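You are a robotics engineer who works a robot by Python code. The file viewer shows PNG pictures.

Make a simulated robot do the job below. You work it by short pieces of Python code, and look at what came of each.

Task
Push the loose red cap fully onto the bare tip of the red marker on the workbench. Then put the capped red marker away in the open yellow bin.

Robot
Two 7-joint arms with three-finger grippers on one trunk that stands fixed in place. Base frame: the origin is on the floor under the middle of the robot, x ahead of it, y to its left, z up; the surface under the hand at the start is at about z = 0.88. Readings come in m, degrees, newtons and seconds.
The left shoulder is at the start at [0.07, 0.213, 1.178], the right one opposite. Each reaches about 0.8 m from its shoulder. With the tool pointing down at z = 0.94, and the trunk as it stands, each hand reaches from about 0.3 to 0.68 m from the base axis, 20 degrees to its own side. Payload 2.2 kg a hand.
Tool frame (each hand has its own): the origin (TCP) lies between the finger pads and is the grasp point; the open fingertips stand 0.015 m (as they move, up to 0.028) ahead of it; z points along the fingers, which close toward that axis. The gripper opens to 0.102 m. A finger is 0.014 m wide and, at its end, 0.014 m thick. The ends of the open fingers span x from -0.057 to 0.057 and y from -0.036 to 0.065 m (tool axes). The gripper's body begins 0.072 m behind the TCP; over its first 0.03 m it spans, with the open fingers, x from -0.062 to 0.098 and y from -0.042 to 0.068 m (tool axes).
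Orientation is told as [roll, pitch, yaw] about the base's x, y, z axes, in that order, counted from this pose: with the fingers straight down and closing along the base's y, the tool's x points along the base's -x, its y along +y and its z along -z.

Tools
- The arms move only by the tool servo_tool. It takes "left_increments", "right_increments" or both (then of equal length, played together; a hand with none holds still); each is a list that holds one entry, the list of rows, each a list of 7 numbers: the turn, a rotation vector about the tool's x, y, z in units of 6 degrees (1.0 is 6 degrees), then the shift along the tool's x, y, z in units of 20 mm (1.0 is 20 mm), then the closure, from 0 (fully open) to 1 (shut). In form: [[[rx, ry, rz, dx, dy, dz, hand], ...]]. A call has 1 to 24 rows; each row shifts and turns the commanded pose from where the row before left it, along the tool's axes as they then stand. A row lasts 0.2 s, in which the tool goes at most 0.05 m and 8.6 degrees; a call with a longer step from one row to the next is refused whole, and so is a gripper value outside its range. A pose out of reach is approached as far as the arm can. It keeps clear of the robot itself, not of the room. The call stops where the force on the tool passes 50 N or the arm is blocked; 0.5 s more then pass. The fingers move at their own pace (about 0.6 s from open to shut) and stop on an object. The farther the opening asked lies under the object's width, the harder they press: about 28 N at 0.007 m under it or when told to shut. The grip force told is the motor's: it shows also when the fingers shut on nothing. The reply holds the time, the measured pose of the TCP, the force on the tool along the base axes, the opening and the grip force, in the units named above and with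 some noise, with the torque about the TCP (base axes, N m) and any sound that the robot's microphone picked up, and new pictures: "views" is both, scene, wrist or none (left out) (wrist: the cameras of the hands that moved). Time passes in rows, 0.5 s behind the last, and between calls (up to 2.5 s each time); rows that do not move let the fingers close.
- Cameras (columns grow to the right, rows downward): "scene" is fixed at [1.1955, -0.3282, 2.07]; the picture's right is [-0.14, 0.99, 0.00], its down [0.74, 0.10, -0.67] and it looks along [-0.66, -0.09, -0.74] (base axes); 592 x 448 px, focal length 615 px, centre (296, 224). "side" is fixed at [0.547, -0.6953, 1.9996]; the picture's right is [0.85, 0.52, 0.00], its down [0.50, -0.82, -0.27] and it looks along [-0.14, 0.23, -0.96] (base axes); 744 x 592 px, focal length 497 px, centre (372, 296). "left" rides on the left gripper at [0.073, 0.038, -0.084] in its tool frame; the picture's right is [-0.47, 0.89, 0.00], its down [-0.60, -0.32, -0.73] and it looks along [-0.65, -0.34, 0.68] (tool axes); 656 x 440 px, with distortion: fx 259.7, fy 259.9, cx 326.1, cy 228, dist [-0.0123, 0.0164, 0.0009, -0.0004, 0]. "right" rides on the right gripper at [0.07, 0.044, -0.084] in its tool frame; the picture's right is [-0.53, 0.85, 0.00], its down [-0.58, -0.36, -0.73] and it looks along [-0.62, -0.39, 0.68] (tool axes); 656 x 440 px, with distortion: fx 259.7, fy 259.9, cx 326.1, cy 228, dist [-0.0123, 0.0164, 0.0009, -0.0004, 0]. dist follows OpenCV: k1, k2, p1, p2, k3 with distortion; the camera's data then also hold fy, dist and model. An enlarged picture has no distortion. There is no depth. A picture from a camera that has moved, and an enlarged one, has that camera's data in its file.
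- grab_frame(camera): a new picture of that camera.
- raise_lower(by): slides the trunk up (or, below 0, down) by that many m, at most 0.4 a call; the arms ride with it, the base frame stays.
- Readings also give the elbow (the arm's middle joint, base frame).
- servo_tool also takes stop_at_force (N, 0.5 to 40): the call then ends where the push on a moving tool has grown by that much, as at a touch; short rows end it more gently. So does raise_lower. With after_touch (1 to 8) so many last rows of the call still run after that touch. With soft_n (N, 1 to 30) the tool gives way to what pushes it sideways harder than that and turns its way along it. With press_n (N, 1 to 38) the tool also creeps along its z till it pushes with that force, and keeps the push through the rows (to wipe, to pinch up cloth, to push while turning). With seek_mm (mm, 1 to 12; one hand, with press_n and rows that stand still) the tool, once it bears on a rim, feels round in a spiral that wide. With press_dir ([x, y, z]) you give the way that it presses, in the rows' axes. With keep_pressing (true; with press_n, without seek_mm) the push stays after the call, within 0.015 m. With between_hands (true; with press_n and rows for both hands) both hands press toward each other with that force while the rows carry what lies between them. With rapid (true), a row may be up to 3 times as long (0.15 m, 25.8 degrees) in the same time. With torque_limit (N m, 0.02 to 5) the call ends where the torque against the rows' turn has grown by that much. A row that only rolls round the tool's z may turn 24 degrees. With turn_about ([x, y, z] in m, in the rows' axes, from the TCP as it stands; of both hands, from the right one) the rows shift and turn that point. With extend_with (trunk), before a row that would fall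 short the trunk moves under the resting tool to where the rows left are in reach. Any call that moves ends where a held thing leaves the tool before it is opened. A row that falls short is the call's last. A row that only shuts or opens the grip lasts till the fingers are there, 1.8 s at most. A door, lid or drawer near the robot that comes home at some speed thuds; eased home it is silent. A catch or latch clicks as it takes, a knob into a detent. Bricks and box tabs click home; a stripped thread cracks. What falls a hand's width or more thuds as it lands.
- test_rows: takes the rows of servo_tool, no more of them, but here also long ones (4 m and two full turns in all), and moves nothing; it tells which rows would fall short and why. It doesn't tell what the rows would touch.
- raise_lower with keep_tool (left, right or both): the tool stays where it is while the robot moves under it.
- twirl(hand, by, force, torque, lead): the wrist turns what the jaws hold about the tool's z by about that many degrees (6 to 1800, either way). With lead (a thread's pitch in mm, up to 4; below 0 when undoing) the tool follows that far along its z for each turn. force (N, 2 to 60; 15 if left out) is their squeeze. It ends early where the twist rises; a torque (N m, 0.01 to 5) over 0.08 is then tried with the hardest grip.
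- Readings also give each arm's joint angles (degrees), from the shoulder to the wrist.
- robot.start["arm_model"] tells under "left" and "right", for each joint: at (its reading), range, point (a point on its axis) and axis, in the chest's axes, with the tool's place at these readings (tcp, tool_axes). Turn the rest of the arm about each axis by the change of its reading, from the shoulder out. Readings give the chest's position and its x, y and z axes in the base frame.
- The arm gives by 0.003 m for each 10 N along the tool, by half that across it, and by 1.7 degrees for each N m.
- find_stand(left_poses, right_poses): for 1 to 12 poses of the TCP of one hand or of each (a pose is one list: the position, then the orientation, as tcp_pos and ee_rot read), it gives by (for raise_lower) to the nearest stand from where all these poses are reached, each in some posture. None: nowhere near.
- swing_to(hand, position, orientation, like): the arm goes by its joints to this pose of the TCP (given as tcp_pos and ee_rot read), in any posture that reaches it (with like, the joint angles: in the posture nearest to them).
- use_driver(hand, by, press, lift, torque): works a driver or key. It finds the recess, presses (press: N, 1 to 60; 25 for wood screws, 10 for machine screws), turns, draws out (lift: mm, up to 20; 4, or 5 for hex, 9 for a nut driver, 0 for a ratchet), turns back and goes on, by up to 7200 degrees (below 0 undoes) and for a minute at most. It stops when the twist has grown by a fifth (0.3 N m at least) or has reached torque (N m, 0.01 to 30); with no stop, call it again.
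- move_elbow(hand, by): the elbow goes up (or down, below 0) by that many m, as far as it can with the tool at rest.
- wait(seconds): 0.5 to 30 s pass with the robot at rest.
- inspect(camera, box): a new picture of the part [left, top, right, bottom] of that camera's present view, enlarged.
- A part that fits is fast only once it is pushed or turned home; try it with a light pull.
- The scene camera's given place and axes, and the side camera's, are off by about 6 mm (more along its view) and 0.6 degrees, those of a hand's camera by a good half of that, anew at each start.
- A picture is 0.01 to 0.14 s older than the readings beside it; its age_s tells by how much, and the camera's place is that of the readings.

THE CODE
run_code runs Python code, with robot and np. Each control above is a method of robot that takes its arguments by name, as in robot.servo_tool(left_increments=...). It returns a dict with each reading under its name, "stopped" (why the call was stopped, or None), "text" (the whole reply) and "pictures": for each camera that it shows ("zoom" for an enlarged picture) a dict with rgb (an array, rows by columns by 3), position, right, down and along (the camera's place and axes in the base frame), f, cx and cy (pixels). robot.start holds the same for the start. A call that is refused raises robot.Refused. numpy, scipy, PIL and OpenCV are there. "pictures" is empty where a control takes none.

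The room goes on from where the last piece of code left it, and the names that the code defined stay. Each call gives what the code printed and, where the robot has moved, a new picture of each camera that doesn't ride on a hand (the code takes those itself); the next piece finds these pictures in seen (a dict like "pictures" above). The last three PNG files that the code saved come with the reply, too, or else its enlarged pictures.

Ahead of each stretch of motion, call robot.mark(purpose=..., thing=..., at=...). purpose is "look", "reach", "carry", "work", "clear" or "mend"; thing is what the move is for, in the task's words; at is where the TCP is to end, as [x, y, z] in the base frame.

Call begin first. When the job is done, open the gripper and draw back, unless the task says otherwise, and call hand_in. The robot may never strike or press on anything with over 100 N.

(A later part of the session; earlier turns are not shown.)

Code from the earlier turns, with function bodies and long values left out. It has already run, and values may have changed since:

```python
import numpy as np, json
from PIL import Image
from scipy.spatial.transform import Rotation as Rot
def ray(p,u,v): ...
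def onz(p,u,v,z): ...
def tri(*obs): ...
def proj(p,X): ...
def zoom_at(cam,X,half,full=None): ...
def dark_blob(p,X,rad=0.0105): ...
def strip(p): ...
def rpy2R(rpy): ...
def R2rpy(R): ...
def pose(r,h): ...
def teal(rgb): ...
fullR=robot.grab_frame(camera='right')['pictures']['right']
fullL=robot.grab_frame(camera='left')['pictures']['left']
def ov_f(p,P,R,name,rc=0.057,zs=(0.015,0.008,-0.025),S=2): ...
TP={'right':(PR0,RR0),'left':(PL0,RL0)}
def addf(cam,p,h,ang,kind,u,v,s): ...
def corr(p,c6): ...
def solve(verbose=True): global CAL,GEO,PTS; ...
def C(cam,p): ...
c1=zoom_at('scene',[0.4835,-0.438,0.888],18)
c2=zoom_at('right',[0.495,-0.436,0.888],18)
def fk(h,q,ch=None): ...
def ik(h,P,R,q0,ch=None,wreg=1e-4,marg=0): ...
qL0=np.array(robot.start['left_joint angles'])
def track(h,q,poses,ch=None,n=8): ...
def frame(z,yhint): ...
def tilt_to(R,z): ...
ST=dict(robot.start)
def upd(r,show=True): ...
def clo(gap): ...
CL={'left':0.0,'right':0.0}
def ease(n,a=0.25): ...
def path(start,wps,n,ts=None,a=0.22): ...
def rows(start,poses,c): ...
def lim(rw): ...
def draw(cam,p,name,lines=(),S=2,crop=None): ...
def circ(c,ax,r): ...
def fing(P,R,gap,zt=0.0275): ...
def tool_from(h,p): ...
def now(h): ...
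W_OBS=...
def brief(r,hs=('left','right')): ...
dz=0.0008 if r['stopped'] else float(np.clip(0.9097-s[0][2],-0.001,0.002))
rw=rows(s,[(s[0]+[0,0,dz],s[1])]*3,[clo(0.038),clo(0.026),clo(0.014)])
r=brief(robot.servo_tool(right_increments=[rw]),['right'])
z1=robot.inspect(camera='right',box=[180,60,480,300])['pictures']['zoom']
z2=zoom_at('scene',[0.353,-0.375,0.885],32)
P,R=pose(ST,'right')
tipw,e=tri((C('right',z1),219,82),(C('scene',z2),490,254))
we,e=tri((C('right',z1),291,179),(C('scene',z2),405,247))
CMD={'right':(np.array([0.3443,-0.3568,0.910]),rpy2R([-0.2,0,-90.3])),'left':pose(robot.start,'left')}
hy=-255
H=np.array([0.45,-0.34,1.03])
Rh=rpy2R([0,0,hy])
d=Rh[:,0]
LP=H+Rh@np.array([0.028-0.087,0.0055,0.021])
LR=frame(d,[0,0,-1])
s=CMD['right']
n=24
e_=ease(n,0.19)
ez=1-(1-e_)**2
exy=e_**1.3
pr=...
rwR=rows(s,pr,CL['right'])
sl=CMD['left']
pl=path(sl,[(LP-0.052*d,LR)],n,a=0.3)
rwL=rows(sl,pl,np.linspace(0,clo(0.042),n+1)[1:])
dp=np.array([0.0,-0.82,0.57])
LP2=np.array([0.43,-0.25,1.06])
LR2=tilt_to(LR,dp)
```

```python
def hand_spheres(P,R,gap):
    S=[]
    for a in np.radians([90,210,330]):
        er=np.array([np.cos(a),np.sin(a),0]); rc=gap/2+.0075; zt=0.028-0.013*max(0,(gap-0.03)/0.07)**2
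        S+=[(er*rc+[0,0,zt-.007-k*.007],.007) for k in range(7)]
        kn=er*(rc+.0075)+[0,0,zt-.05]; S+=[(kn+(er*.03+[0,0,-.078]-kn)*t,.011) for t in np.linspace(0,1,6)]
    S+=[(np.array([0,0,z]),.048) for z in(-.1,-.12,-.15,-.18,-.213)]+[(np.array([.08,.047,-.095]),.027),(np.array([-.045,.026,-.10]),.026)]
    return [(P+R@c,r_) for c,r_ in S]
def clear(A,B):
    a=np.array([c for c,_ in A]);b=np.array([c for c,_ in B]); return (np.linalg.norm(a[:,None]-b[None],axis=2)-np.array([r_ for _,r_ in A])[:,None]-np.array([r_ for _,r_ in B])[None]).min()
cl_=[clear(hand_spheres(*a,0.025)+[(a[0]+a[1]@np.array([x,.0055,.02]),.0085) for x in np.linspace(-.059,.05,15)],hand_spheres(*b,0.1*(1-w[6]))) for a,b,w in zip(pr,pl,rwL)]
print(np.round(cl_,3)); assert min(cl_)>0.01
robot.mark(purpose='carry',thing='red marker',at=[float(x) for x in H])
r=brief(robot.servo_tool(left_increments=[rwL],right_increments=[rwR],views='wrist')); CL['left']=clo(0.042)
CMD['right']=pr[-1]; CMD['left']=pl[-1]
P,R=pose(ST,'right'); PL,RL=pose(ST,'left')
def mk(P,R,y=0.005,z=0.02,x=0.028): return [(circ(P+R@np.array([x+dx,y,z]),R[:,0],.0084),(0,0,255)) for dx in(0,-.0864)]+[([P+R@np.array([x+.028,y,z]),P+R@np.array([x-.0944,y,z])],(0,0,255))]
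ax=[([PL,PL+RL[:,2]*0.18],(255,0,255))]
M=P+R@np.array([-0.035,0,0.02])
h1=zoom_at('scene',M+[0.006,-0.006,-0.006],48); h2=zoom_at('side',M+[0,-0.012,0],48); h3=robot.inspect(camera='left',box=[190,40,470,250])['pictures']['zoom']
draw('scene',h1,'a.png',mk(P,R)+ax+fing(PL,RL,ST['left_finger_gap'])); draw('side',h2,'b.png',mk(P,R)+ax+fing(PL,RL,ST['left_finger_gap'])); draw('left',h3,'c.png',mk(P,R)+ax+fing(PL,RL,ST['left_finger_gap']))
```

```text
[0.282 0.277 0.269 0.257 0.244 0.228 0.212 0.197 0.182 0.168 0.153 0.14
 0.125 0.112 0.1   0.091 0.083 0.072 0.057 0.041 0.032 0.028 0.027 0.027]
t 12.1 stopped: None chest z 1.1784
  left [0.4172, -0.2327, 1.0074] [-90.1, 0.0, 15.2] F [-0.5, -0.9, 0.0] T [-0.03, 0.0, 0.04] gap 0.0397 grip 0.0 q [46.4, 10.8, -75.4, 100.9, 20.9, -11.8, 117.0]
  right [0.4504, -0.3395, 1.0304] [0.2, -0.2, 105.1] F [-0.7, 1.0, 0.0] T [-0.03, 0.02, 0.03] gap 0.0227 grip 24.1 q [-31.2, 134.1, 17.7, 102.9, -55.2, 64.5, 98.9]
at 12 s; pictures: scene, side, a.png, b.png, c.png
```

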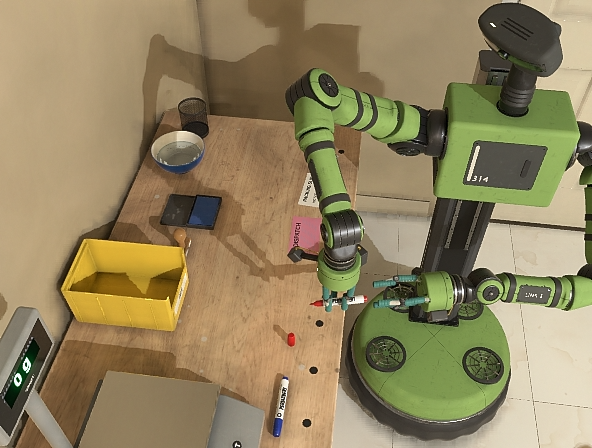

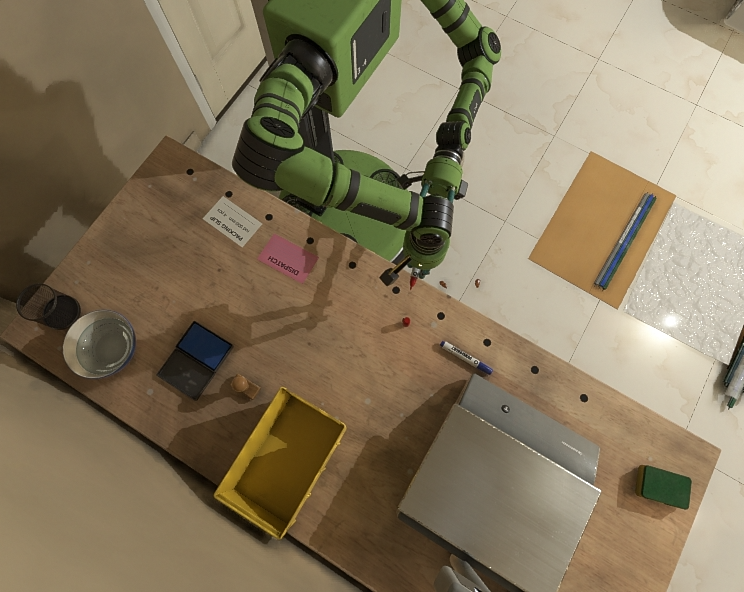

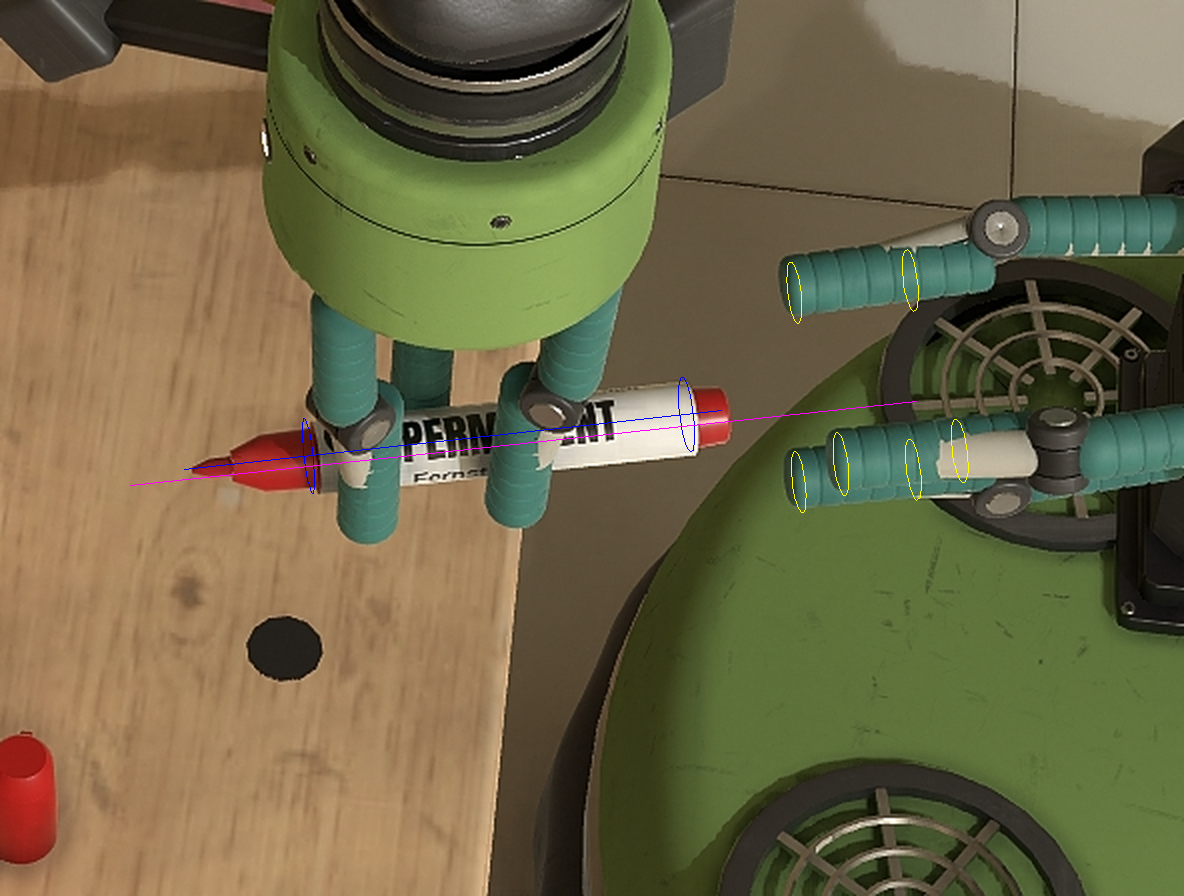

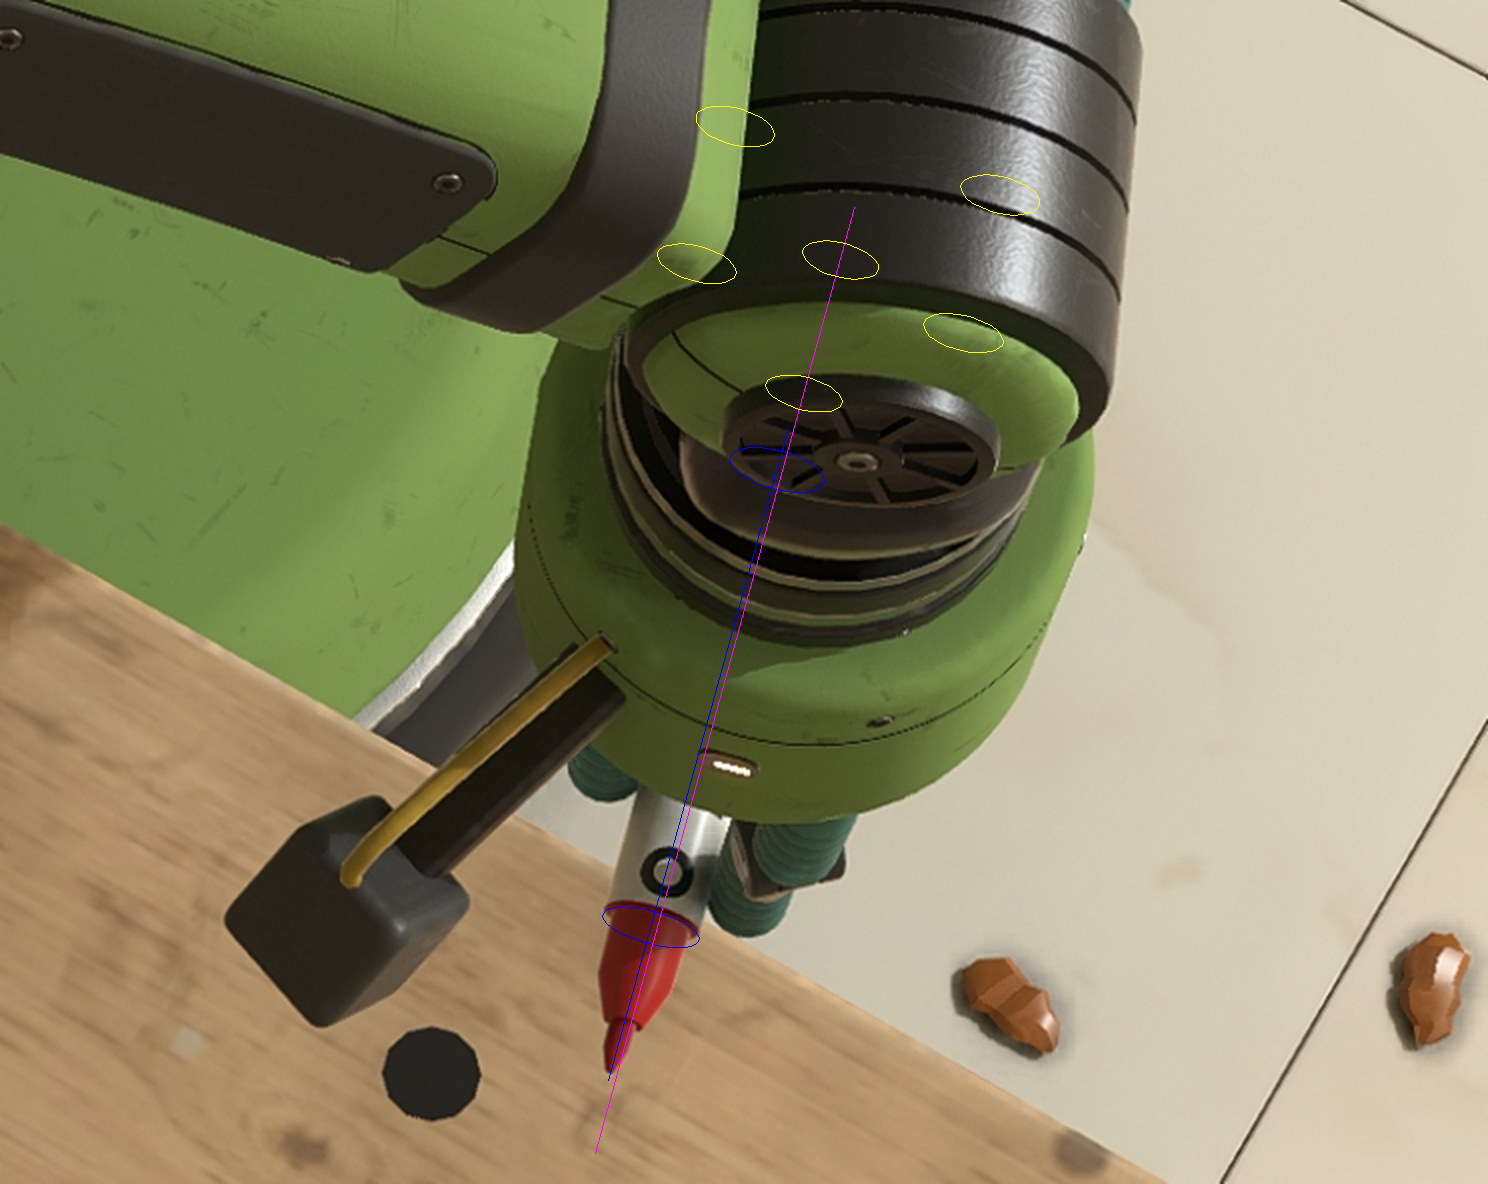

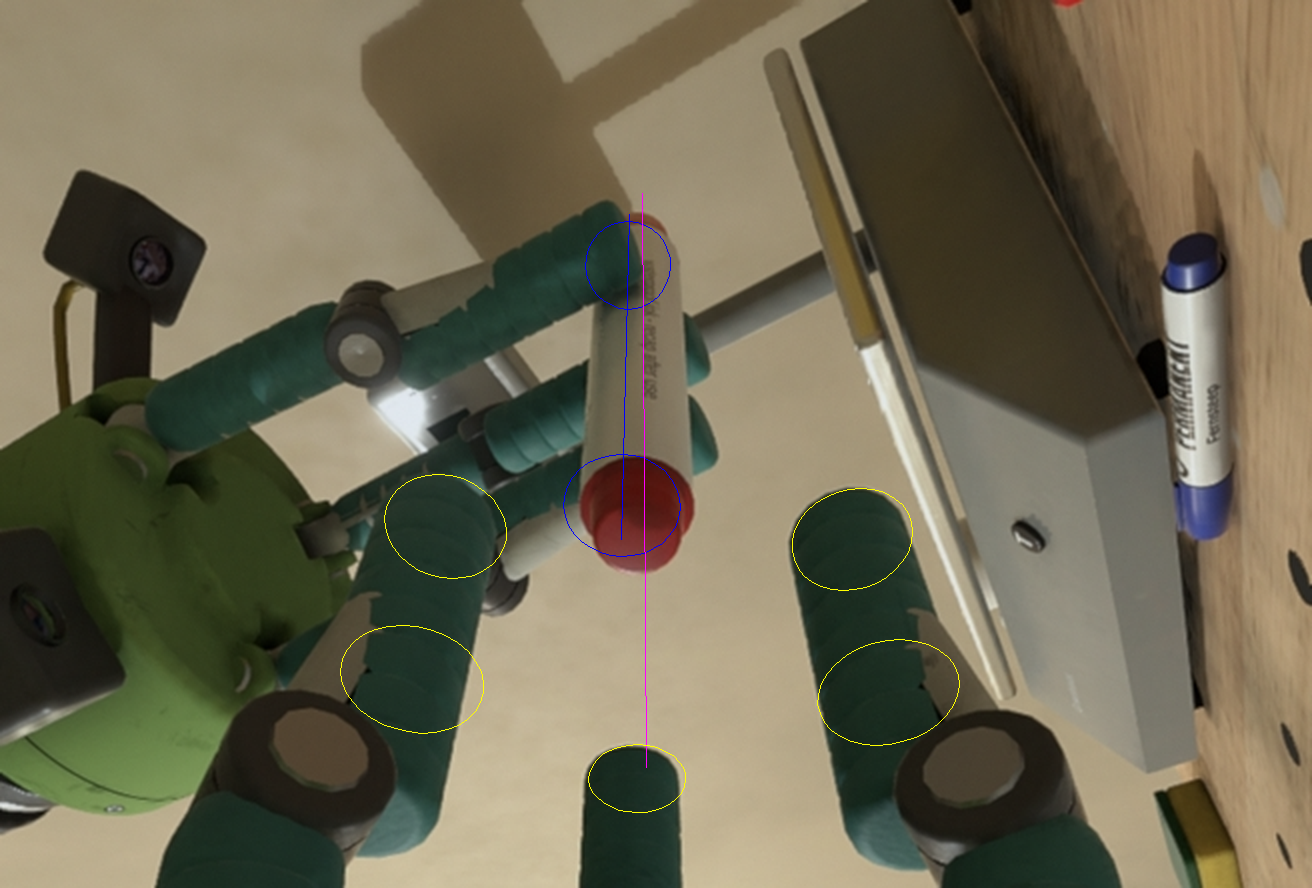

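```python
def go(left=None,right=None,cl=None,cr=None,show=None,**kw):
    a={}
    if left is not None: a['left_increments']=[rows(CMD['left'],left,CL['left'] if cl is None else cl)]
    if right is not None: a['right_increments']=[rows(CMD['right'],right,CL['right'] if cr is None else cr)]
    r=robot.servo_tool(**a,**kw); brief(r,show or('left','right'))
    for h,p_ in(('left',left),('right',right)):
        if p_ is not None:
            CMD[h]=p_[-1] if not r['stopped'] else pose(r,h); CL[h]=a[h+'_increments'][0][-1][6]
    return r
sl=CMD['left']; T=(sl[0]+sl[1][:,2]*0.052+[0,0,0.0003],sl[1])
robot.mark(purpose='reach',thing='red marker',at=[float(x) for x in T[0]])
r=go(left=path(sl,[T],6,a=0.35)+[T]*2,cl=[CL['left']]*5+[clo(0.034),clo(0.02),clo(0.005)])
h1=zoom_at('scene',M+[0.006,-0.006,-0.006],48); h3=robot.inspect(camera='left',box=[190,60,470,270])['pictures']['zoom']
```

```text
t 14.6 stopped: None chest z 1.1784
  left [0.4297, -0.2844, 1.0085] [-90.0, 0.0, 15.1] F [0.4, 0.1, -0.2] T [0.04, 0.01, -0.02] gap 0.0134 grip 27.2 q [48.9, 1.2, -76.3, 89.0, 22.0, -9.9, 115.8]
  right [0.4504, -0.3395, 1.0307] [0.2, -0.2, 105.2] F [-0.1, -0.2, 0.7] T [0.03, 0.0, 0.01] gap 0.0227 grip 25.0 q [-31.1, 134.1, 17.7, 102.9, -55.2, 64.5, 98.8]
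   left_mean force : [-0.26, -0.17, 0.01]
   right_mean force : [-0.11, 0.08, 0.66]
at 15 s; pictures: scene, side, 093_zoom.png, 094_zoom.png
```

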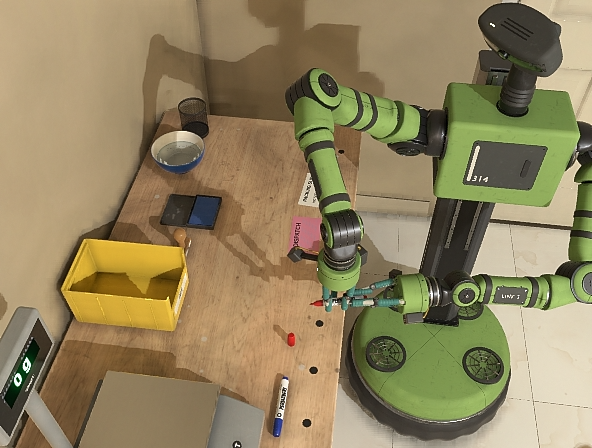

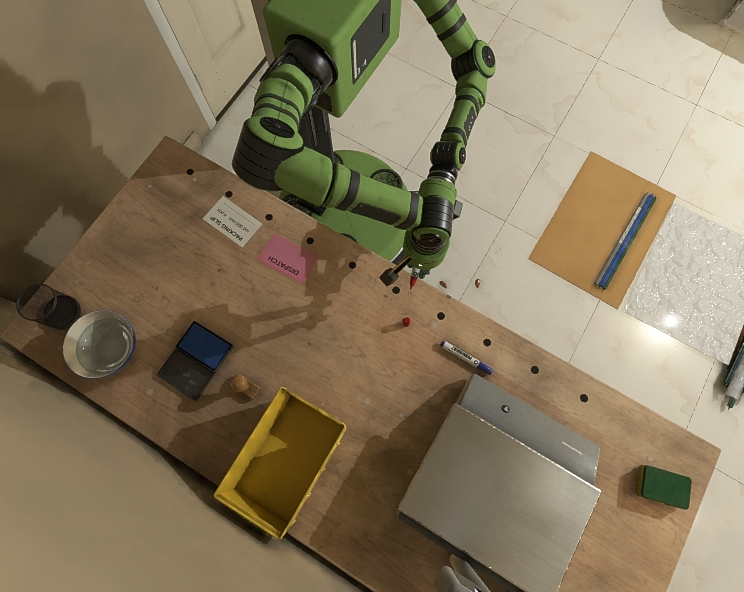

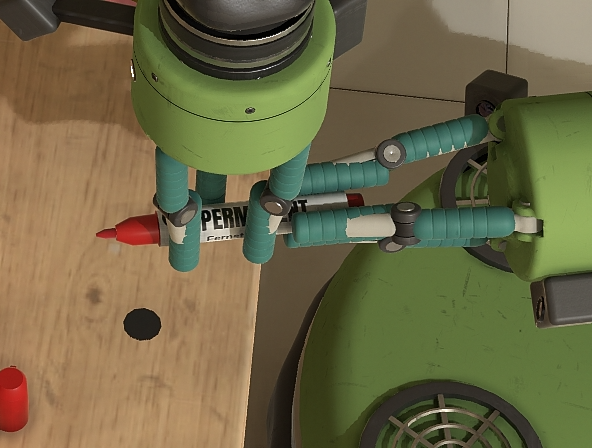

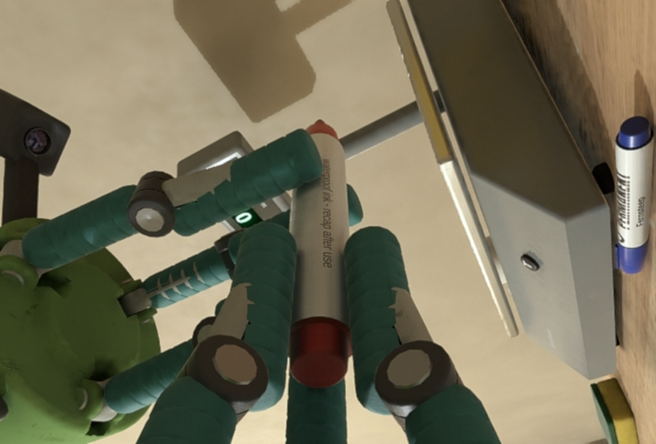

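```python
CAP=np.array([0.4796,-0.4295,0.9146])
a_=np.radians(30); dp=np.array([0.03,-np.cos(a_),np.sin(a_)]); dp/=np.linalg.norm(dp)
LP2=np.array([0.42,-0.24,1.01]); LR2=tilt_to(CMD['left'][1],dp)
Rc=rpy2R([0,0,-215]); Rp=tilt_to(Rc,-dp)
sr=CMD['right']; sl=CMD['left']; d=sr[1][:,0]
PRE=np.r_[CAP[:2],0.955]
n=13
pr=[sr]+path(sr,[(sr[0]+d*0.022-sr[1][:,1]*0.001+[0,0,0.018],sr[1]),(sr[0]+d*0.075+[0,0,0.012],rpy2R([0,0,-243])),(PRE,Rc)],n,ts=[0,0.2,0.48,1])
pl=[sl]*3+path(sl,[(sl[0]-d*0.022+[0,0,-0.002],tilt_to(sl[1],0.88*d+0.12*dp)),(LP2,LR2)],n-2,ts=[0,0.33,1])
def marker_L(P,R): return [(P+R[:,2]*z,.0085 if z<0.1 else .004) for z in np.linspace(0,.112,17)]
def arm_spheres(h,q):
    pts=fk(h,q)[2]; return [(pts[3]+(pts[5]-pts[3])*t,.058) for t in np.linspace(0,1,9)]
q=np.array(ST['right_joint angles']); o=[]
for a,b in zip(pr,pl):
    q,_=ik('right',*a,q); o.append(clear(hand_spheres(*a,0.035)+arm_spheres('right',q),marker_L(*b)+hand_spheres(*b,0.0145)))
print(np.round(o,3))
print(lim(rows(sr,pr,0)),lim(rows(sl,pl,0)))
extraR=[(np.r_[CAP[:2],0.914],Rc),(np.r_[CAP[:2],1.02],tilt_to(Rc,-dp+[0,0,-1])),(LP2+dp*0.16,Rp),(LP2+dp*0.115,Rp)]
print(robot.test_rows(left_increments=[rows(sl,pl+[pl[-1]]*4,CL['left'])],right_increments=[rows(sr,pr+extraR,0.7)])['text'])
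track('left',np.array(ST['left_joint angles']),[pl[-1]]); track('right',np.array(ST['right_joint angles']),extraR)
```

```text
[0.003 0.003 0.005 0.009 0.009 0.008 0.014 0.024 0.03  0.035 0.047 0.05
 0.055 0.057]
n=14 maxrot 5.5 maxshift 0.023 n=14 maxrot 5.7 maxshift 0.008
every row is in reach
left [ 0.42 -0.24  1.01] [-120.   -3.    4.] q [ 45.   0. -80.  67.  18.  44. 117.] err 0.0000 elbow [0.29 0.19 0.97]
right [ 0.48  -0.43   0.914] [  0.   0. 145.] q [-54. 126.  23.  85. -63.  58.  46.] err 0.0000 elbow [ 0.24 -0.45  1.27]
right [ 0.48 -0.43  1.02] [-25. -18. 149.] q [-56. 119.  37.  63. -36.  85.  22.] err 0.0000 elbow [ 0.21 -0.47  1.25]
right [ 0.425 -0.379  1.09 ] [-54. -31. 161.] q [-51. 105.  41.  72. -18.  95.  26.] err 0.0000 elbow [ 0.16 -0.5   1.22]
right [ 0.423 -0.34   1.067] [-54. -31. 161.] q [-51. 104.  41.  82. -19.  86.  28.] err 0.0000 elbow [ 0.15 -0.5   1.22]
at 15 s; pictures: scene, side
```

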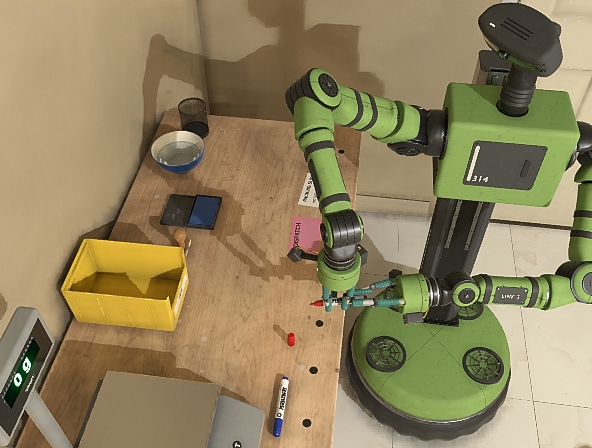

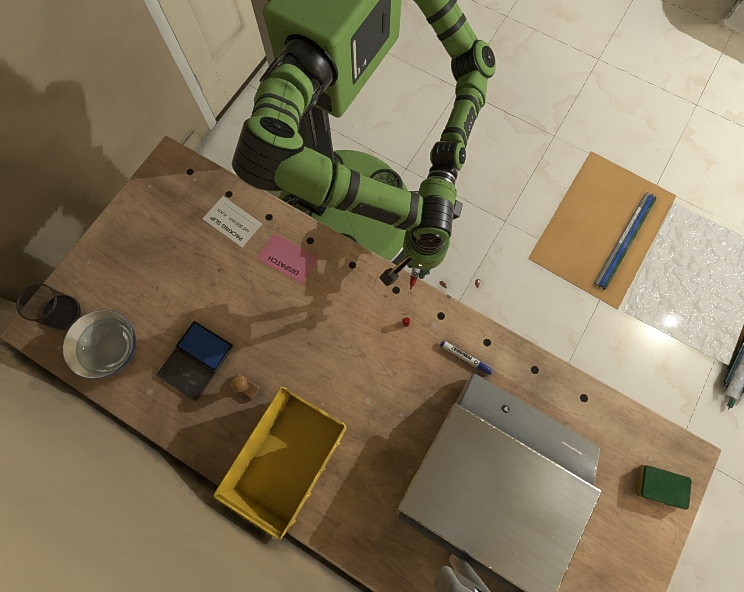

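```python
robot.mark(purpose='reach',thing='loose red cap',at=[0.4796,-0.4295,0.913])
r=go(left=pl,right=pr,cr=clo(0.035))
P,R=pose(ST,'right'); PL,RL=pose(ST,'left')
axr=[([P,P+R[:,2]*(P[2]-0.8805)],(255,0,255)),(circ(P+R[:,2]*(P[2]-0.9146),R[:,2],.006),(0,255,255)),(circ(P+R[:,2]*(P[2]-0.8805),R[:,2],.0084),(0,255,255))]+fing(P,R,ST['right_finger_gap'])
h1=zoom_at('scene',[0.4835,-0.438,0.91],36); h3=robot.inspect(camera='right',box=[210,70,450,250])['pictures']['zoom']; h4=robot.inspect(camera='left',box=[190,60,470,270])['pictures']['zoom']
draw('scene',h1,'a.png',axr); draw('right',h3,'b.png',axr); draw('left',h4,'c.png',[],S=1)
```

```text
t 18.3 stopped: None chest z 1.1784
  left [0.4201, -0.2397, 1.0096] [-120.1, -2.9, 3.7] F [0.3, -1.0, -0.6] T [-0.03, 0.03, -0.02] gap 0.0134 grip 26.8 q [45.6, 0.3, -80.8, 67.0, 19.7, 44.7, 116.7]
  right [0.4798, -0.4302, 0.9556] [0.0, -0.4, 145.2] F [0.1, 0.0, 0.4] T [-0.06, 0.04, 0.03] gap 0.0337 grip 0.0 q [-47.9, 126.1, 21.6, 85.7, -60.7, 62.9, 44.9]
at 18 s; pictures: scene, side, a.png, b.png, c.png
```

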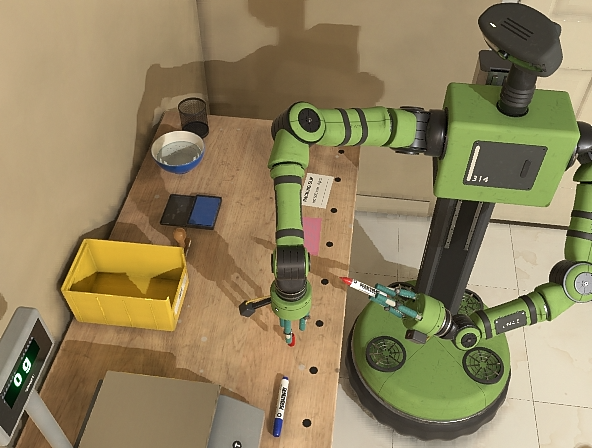

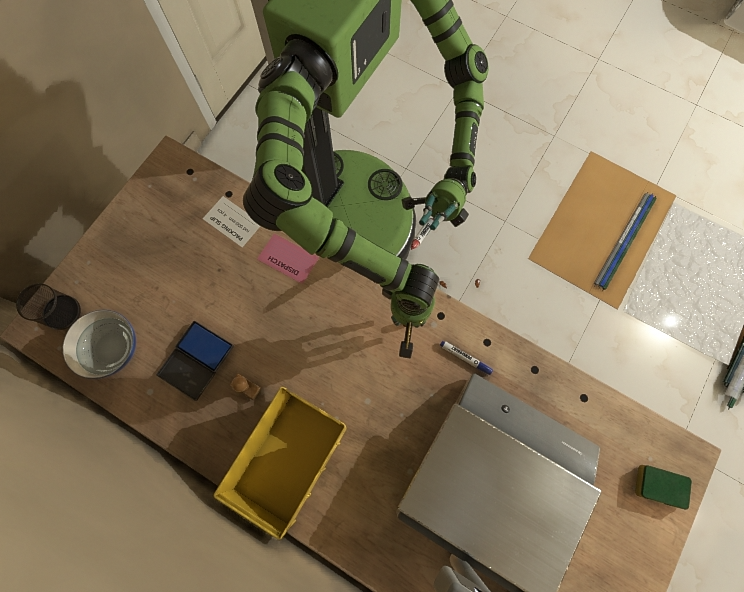

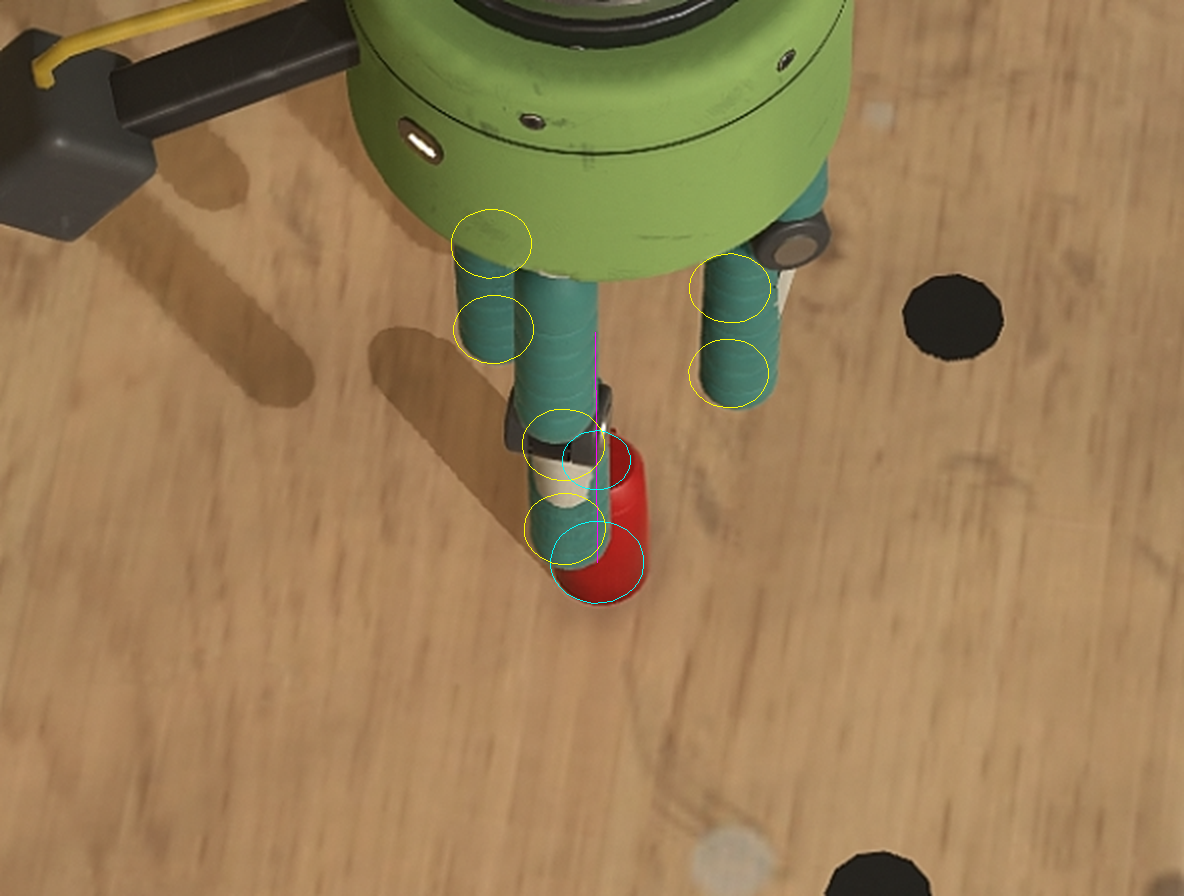

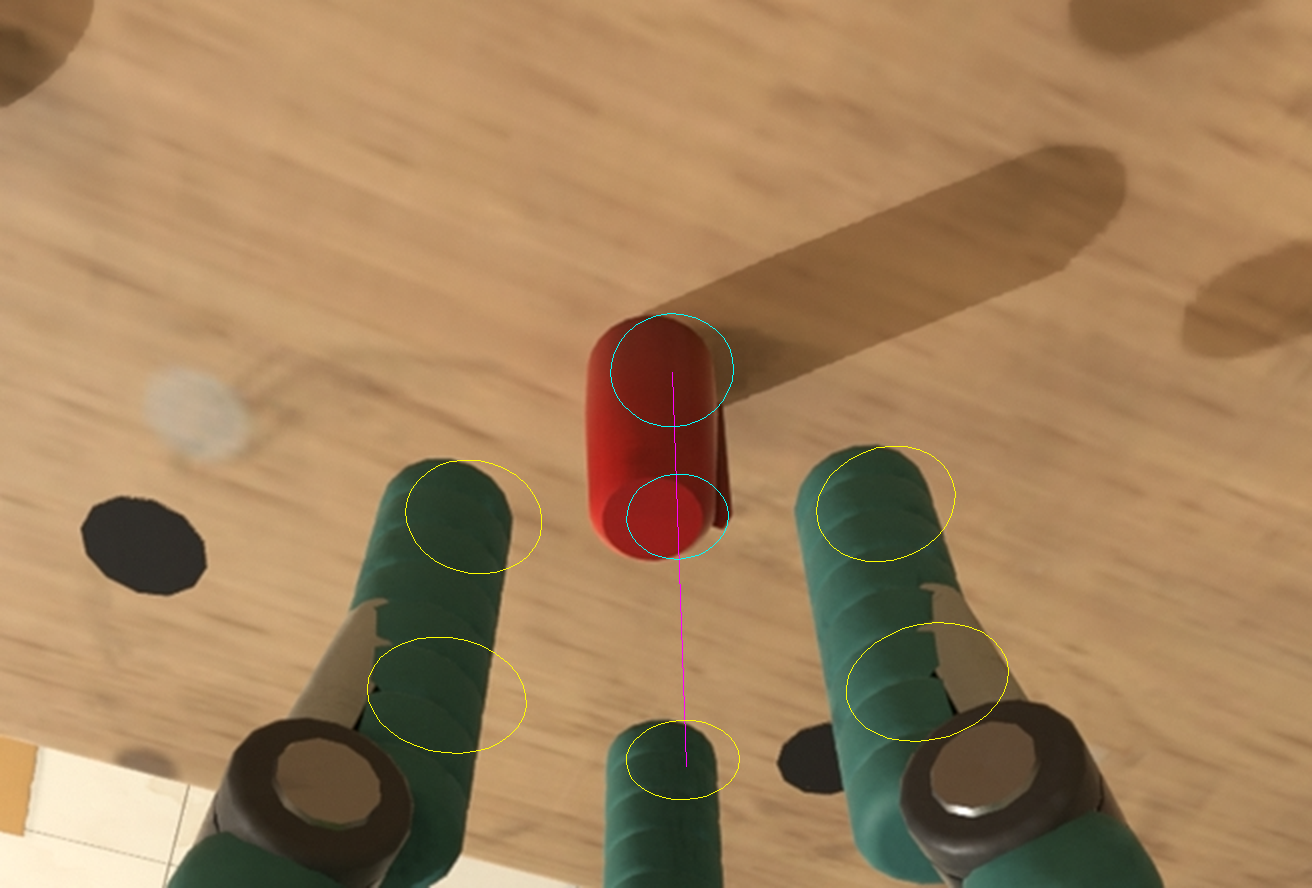

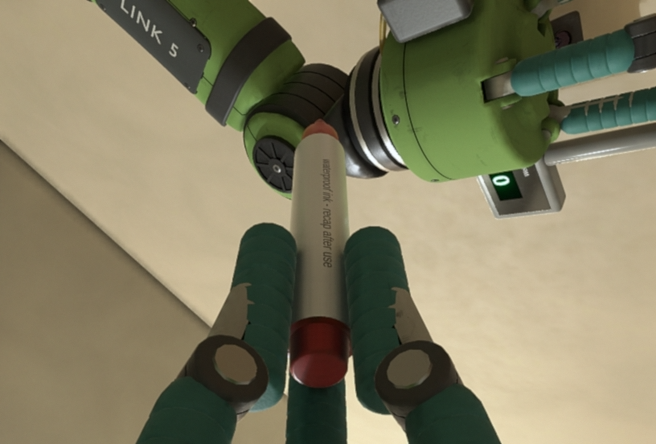

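```python
TM={}
for h,p in(('right',fullR),('left',fullL)):
    q=C(h,p); P0,Rr=TP[h]; TM[h]=(Rr.T@(q['position']-P0),Rr.T@np.array([q['right'],q['down'],q['along']]).T)
def C(cam,p):
    if cam in TM:
        P,R=p.setdefault('tool',pose(ST,cam)); q=dict(p); q['position']=P+R@TM[cam][0]; q['right'],q['down'],q['along']=(R@TM[cam][1]).T; return q
    return corr(p,CAL[cam])
sr=CMD['right']; T=(np.r_[sr[0][:2]+[0.0003,-0.0005],0.9143],sr[1])
r=go(right=path(sr,[T],5,a=0.35)+[T]*3,cr=[CL['right']]*5+[clo(0.027),clo(0.019),clo(0.004)],show=['right'])
h1=zoom_at('scene',[0.4835,-0.438,0.90],30); h3=robot.inspect(camera='right',box=[240,110,420,250])['pictures']['zoom']
```

```text
t 21.1 stopped: None chest z 1.1786
  right [0.4803, -0.4302, 0.9143] [0.5, 0.0, 145.1] F [-0.3, 0.2, -0.6] T [0.02, -0.02, -0.01] gap 0.013 grip 28.2 q [-54.4, 126.1, 22.9, 85.1, -62.8, 57.9, 45.9]
   left_mean force : [0.03, 0.08, -0.05]
   right_mean force : [0.24, -0.14, 0.08]
at 21 s; pictures: scene, side, 106_zoom.png, 107_zoom.png
```

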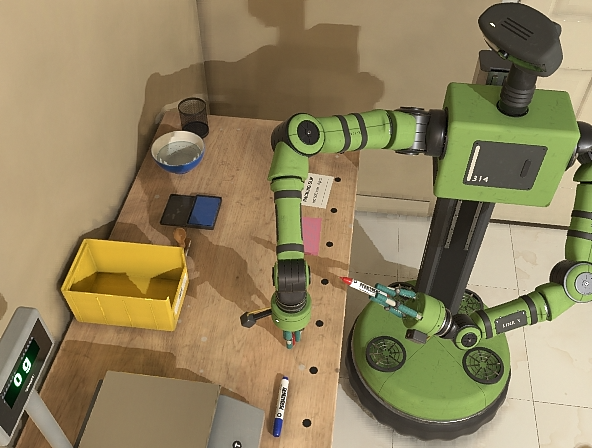

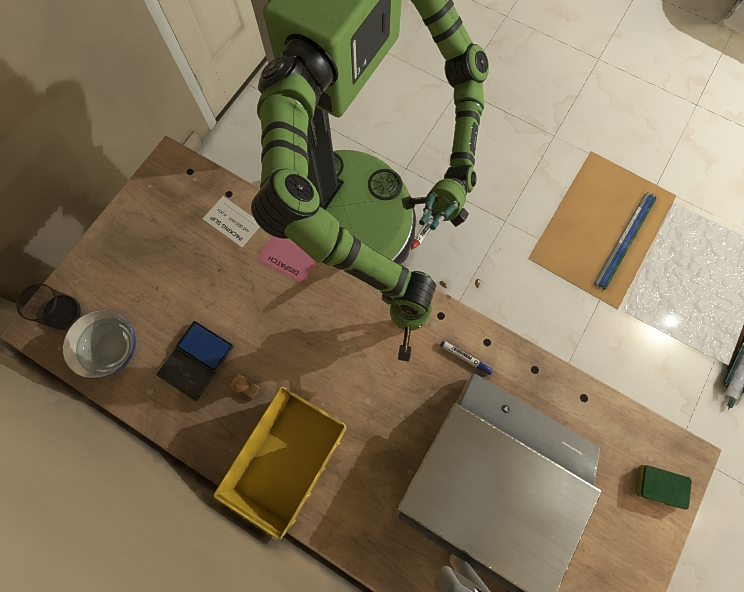

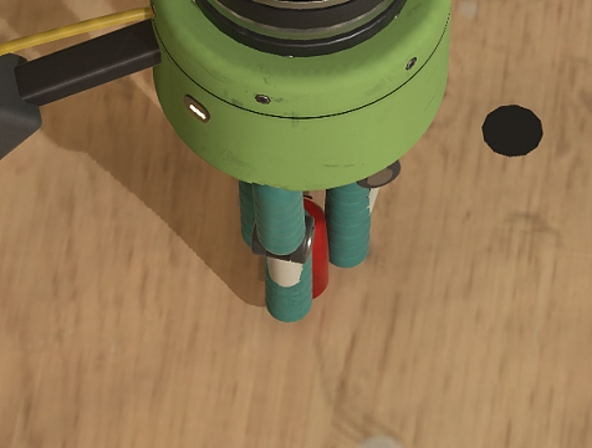

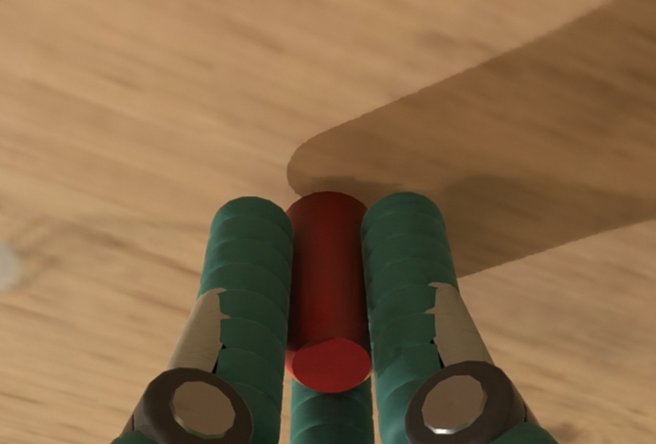

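```python
capref=h3
PL,RL=pose(ST,'left')
def mkL(PL,RL,w=0.0865): return [([PL,PL+RL[:,2]*0.14],(255,0,255))]+[(circ(PL+RL[:,2]*z,RL[:,2],r_),(0,255,255)) for z,r_ in((w,.0084),(w-.0864,.0084),(w+.028,.001))]
m1=zoom_at('scene',PL+RL[:,2]*0.06+[0.006,-0.006,-0.006],38); m2=zoom_at('side',PL+RL[:,2]*0.06+[0,-0.012,0],36)
draw('scene',m1,'a.png',mkL(PL,RL)+fing(PL,RL,.0134)); draw('side',m2,'b.png',mkL(PL,RL)+fing(PL,RL,.0134))
```

```text
at 21 s; pictures: a.png, b.png
```

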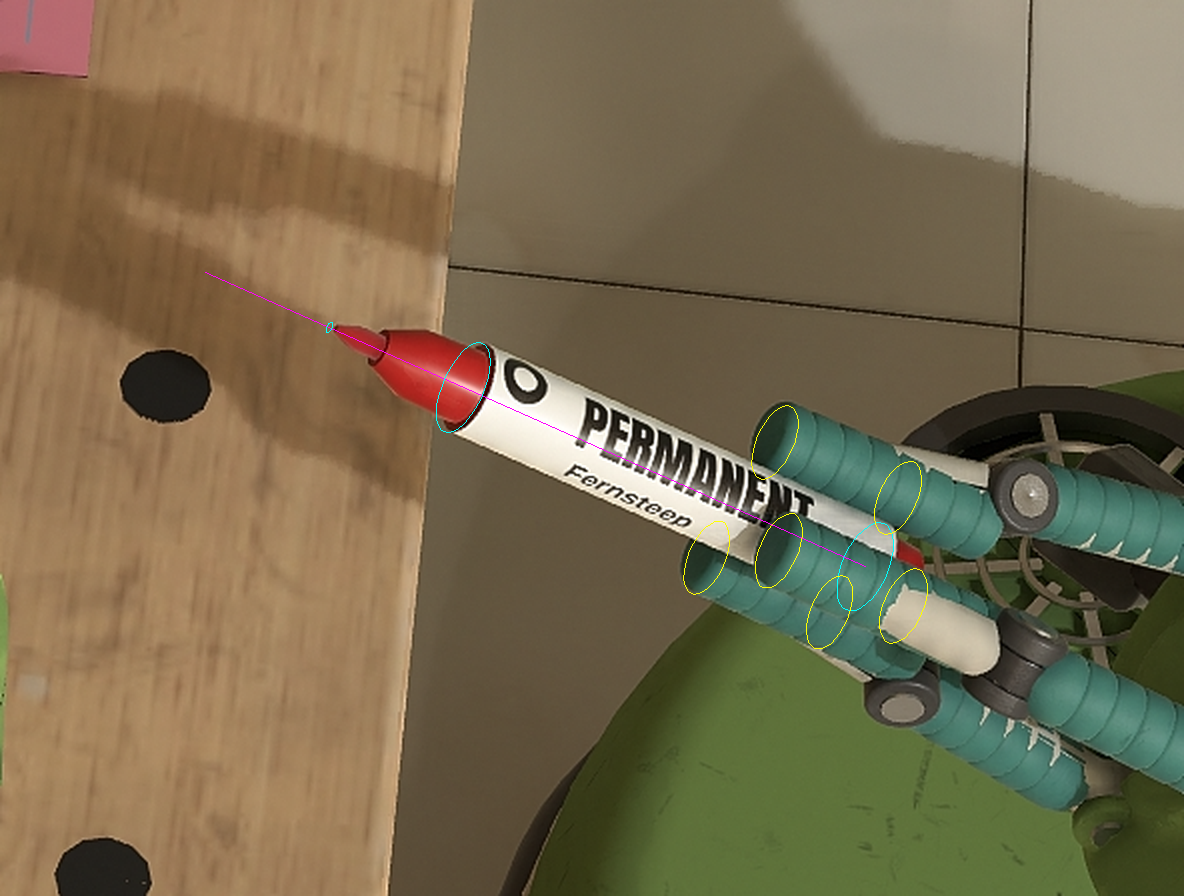

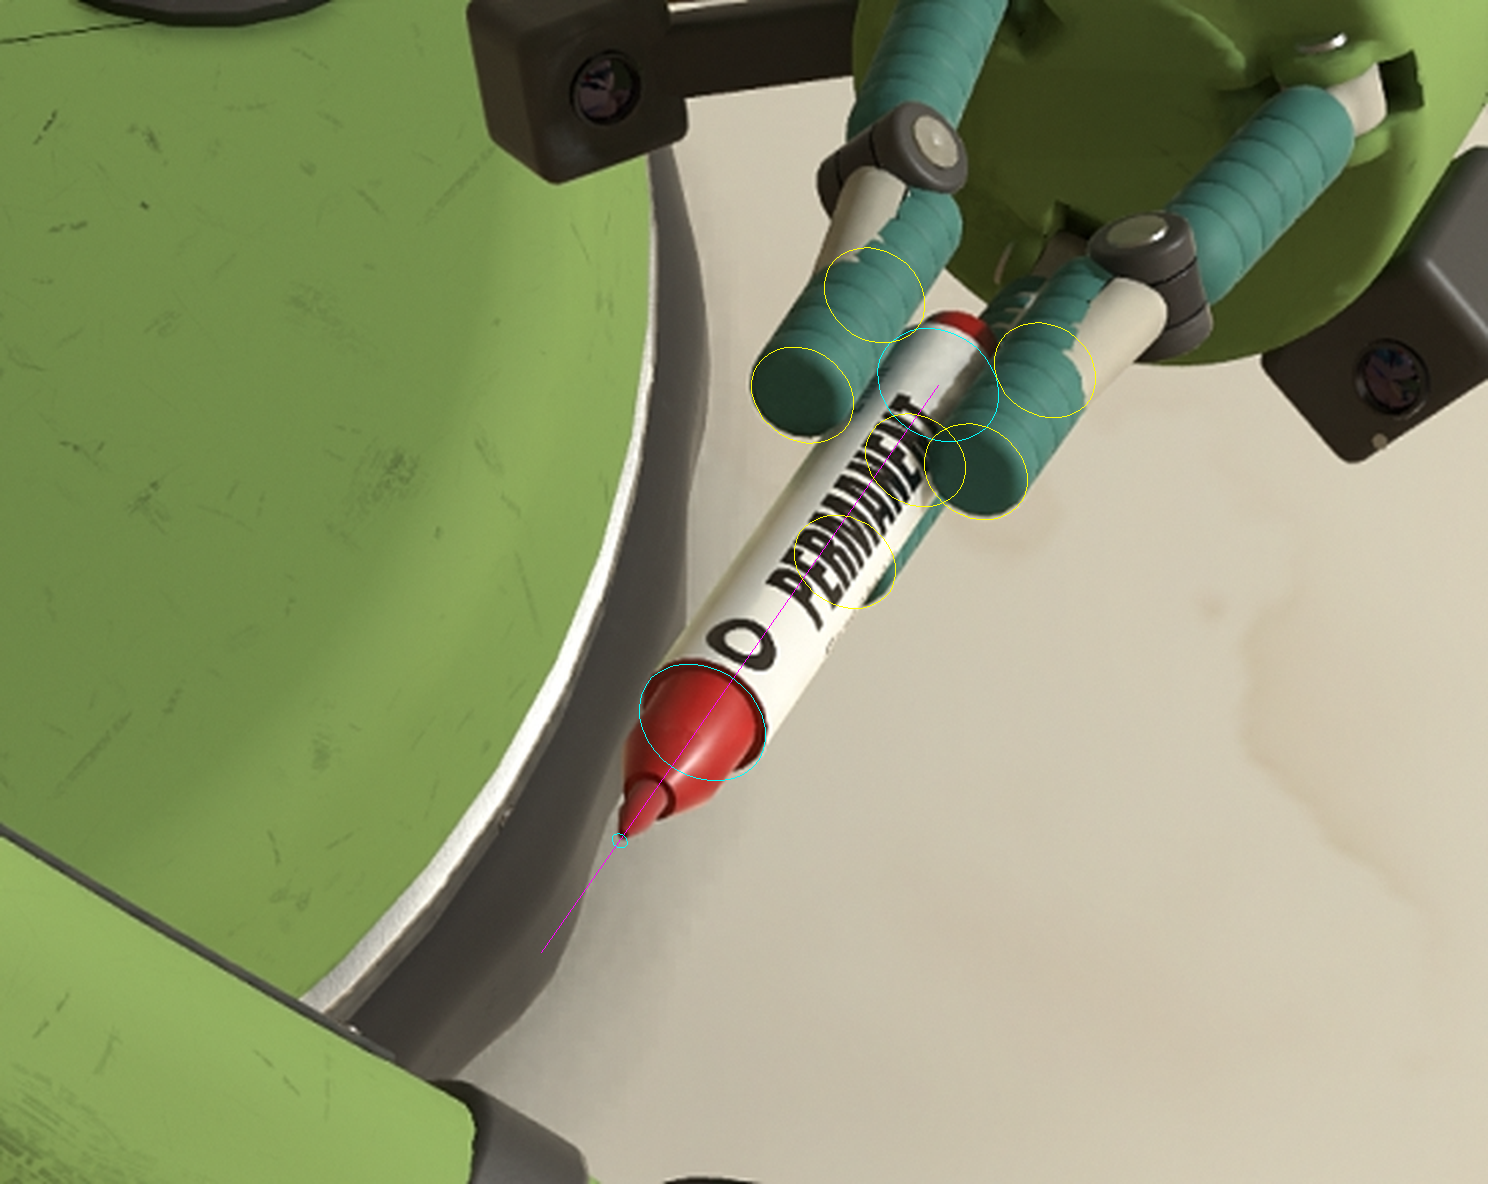

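```python
A=RL[:,2]; sr=CMD['right']; Rp=tilt_to(sr[1],-A); T=PL+A*0.156
rv=Rot.from_matrix(sr[1].T@Rp).as_rotvec(); n=12; e_=ease(n,0.3)
def bez(Ps,t):
    Ps=[np.array(p,float) for p in Ps]
    while len(Ps)>1: Ps=[a+(b-a)*t for a,b in zip(Ps,Ps[1:])]
    return Ps[0]
pr=[(bez([sr[0],sr[0]+[0,0,0.09],T+A*0.035+[0.01,0,-0.025],T],t),sr[1]@Rot.from_rotvec(rv*t).as_matrix()) for t in e_]
q=np.array(ST['right_joint angles']); o=[]
for a in pr:
    q,_=ik('right',*a,q); o.append(clear(hand_spheres(*a,0.014)+arm_spheres('right',q)+[(a[0]+a[1][:,2]*0.026,.0085)],marker_L(PL,RL)))
print(np.round(o,3),lim(rows(sr,pr,0))); tt=robot.test_rows(right_increments=[rows(sr,pr,CL['right'])])['text']; print(tt)
assert min(o)>0.004 and tt.startswith('every')
robot.mark(purpose='carry',thing='loose red cap',at=[float(x) for x in T])
r=go(right=pr)
def rel():
    P,R=pose(ST,'right'); PL,RL=pose(ST,'left')
    print('R tcp in L',RL.T@(P-PL),'mouth in L',RL.T@(P+R[:,2]*0.0343-PL),'axis tilt deg',np.degrees((RL.T@R[:,2])[:2]))
    return P,R,PL,RL
P,R,PL,RL=rel()
def cpR(P,R): return [([P,P+R[:,2]*0.09],(0,255,0)),(circ(P+R[:,2]*0.0343,R[:,2],.0084),(0,255,0)),(circ(P,R[:,2],.006),(0,255,0))]
m1=zoom_at('scene',PL+RL[:,2]*0.115+[0.006,-0.006,-0.006],26); m2=zoom_at('side',PL+RL[:,2]*0.115+[0,-0.012,0],24); m3=robot.inspect(camera='right',box=[240,110,420,250])['pictures']['zoom']; m4=zoom_at('left',PL+RL[:,2]*0.11,40)
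draw('scene',m1,'a.png',mkL(PL,RL,.0855)+cpR(P,R)); draw('side',m2,'b.png',mkL(PL,RL,.0855)+cpR(P,R),S=1)
def pair(ims,name):
    W=sum(i.width for i in ims); o=Image.new('RGB',(W,max(i.height for i in ims))); x=0
    for i in ims: o.paste(i,(x,0)); x+=i.width
    o.save(name)
pair([draw('right',m3,None,[],S=1),draw('left',m4,None,[],S=1)],'c.png')
```

```text
[0.059 0.065 0.069 0.075 0.07  0.06  0.043 0.027 0.018 0.011 0.007 0.005] n=12 maxrot 7.1 maxshift 0.029
every row is in reach
t 24.1 stopped: None chest z 1.1786
  left [0.4202, -0.2395, 1.0101] [-120.0, -3.0, 3.7] F [-0.2, 0.7, 1.0] T [0.03, 0.0, 0.01] gap 0.0134 grip 26.6 q [45.6, 0.4, -80.9, 67.3, 19.7, 44.5, 116.7]
  right [0.4247, -0.3747, 1.0884] [-54.3, -31.3, 161.5] F [-0.8, 0.4, -0.6] T [0.0, -0.01, 0.01] gap 0.013 grip 27.6 q [-47.1, 106.5, 35.4, 73.1, -16.4, 93.3, 24.6]
R tcp in L [ 0.0001 -0.0003  0.1563] mouth in L [ 0.0001 -0.0003  0.122 ] axis tilt deg [-0.0011 -0.0465]
at 24 s; pictures: scene, side, a.png, b.png, c.png
```

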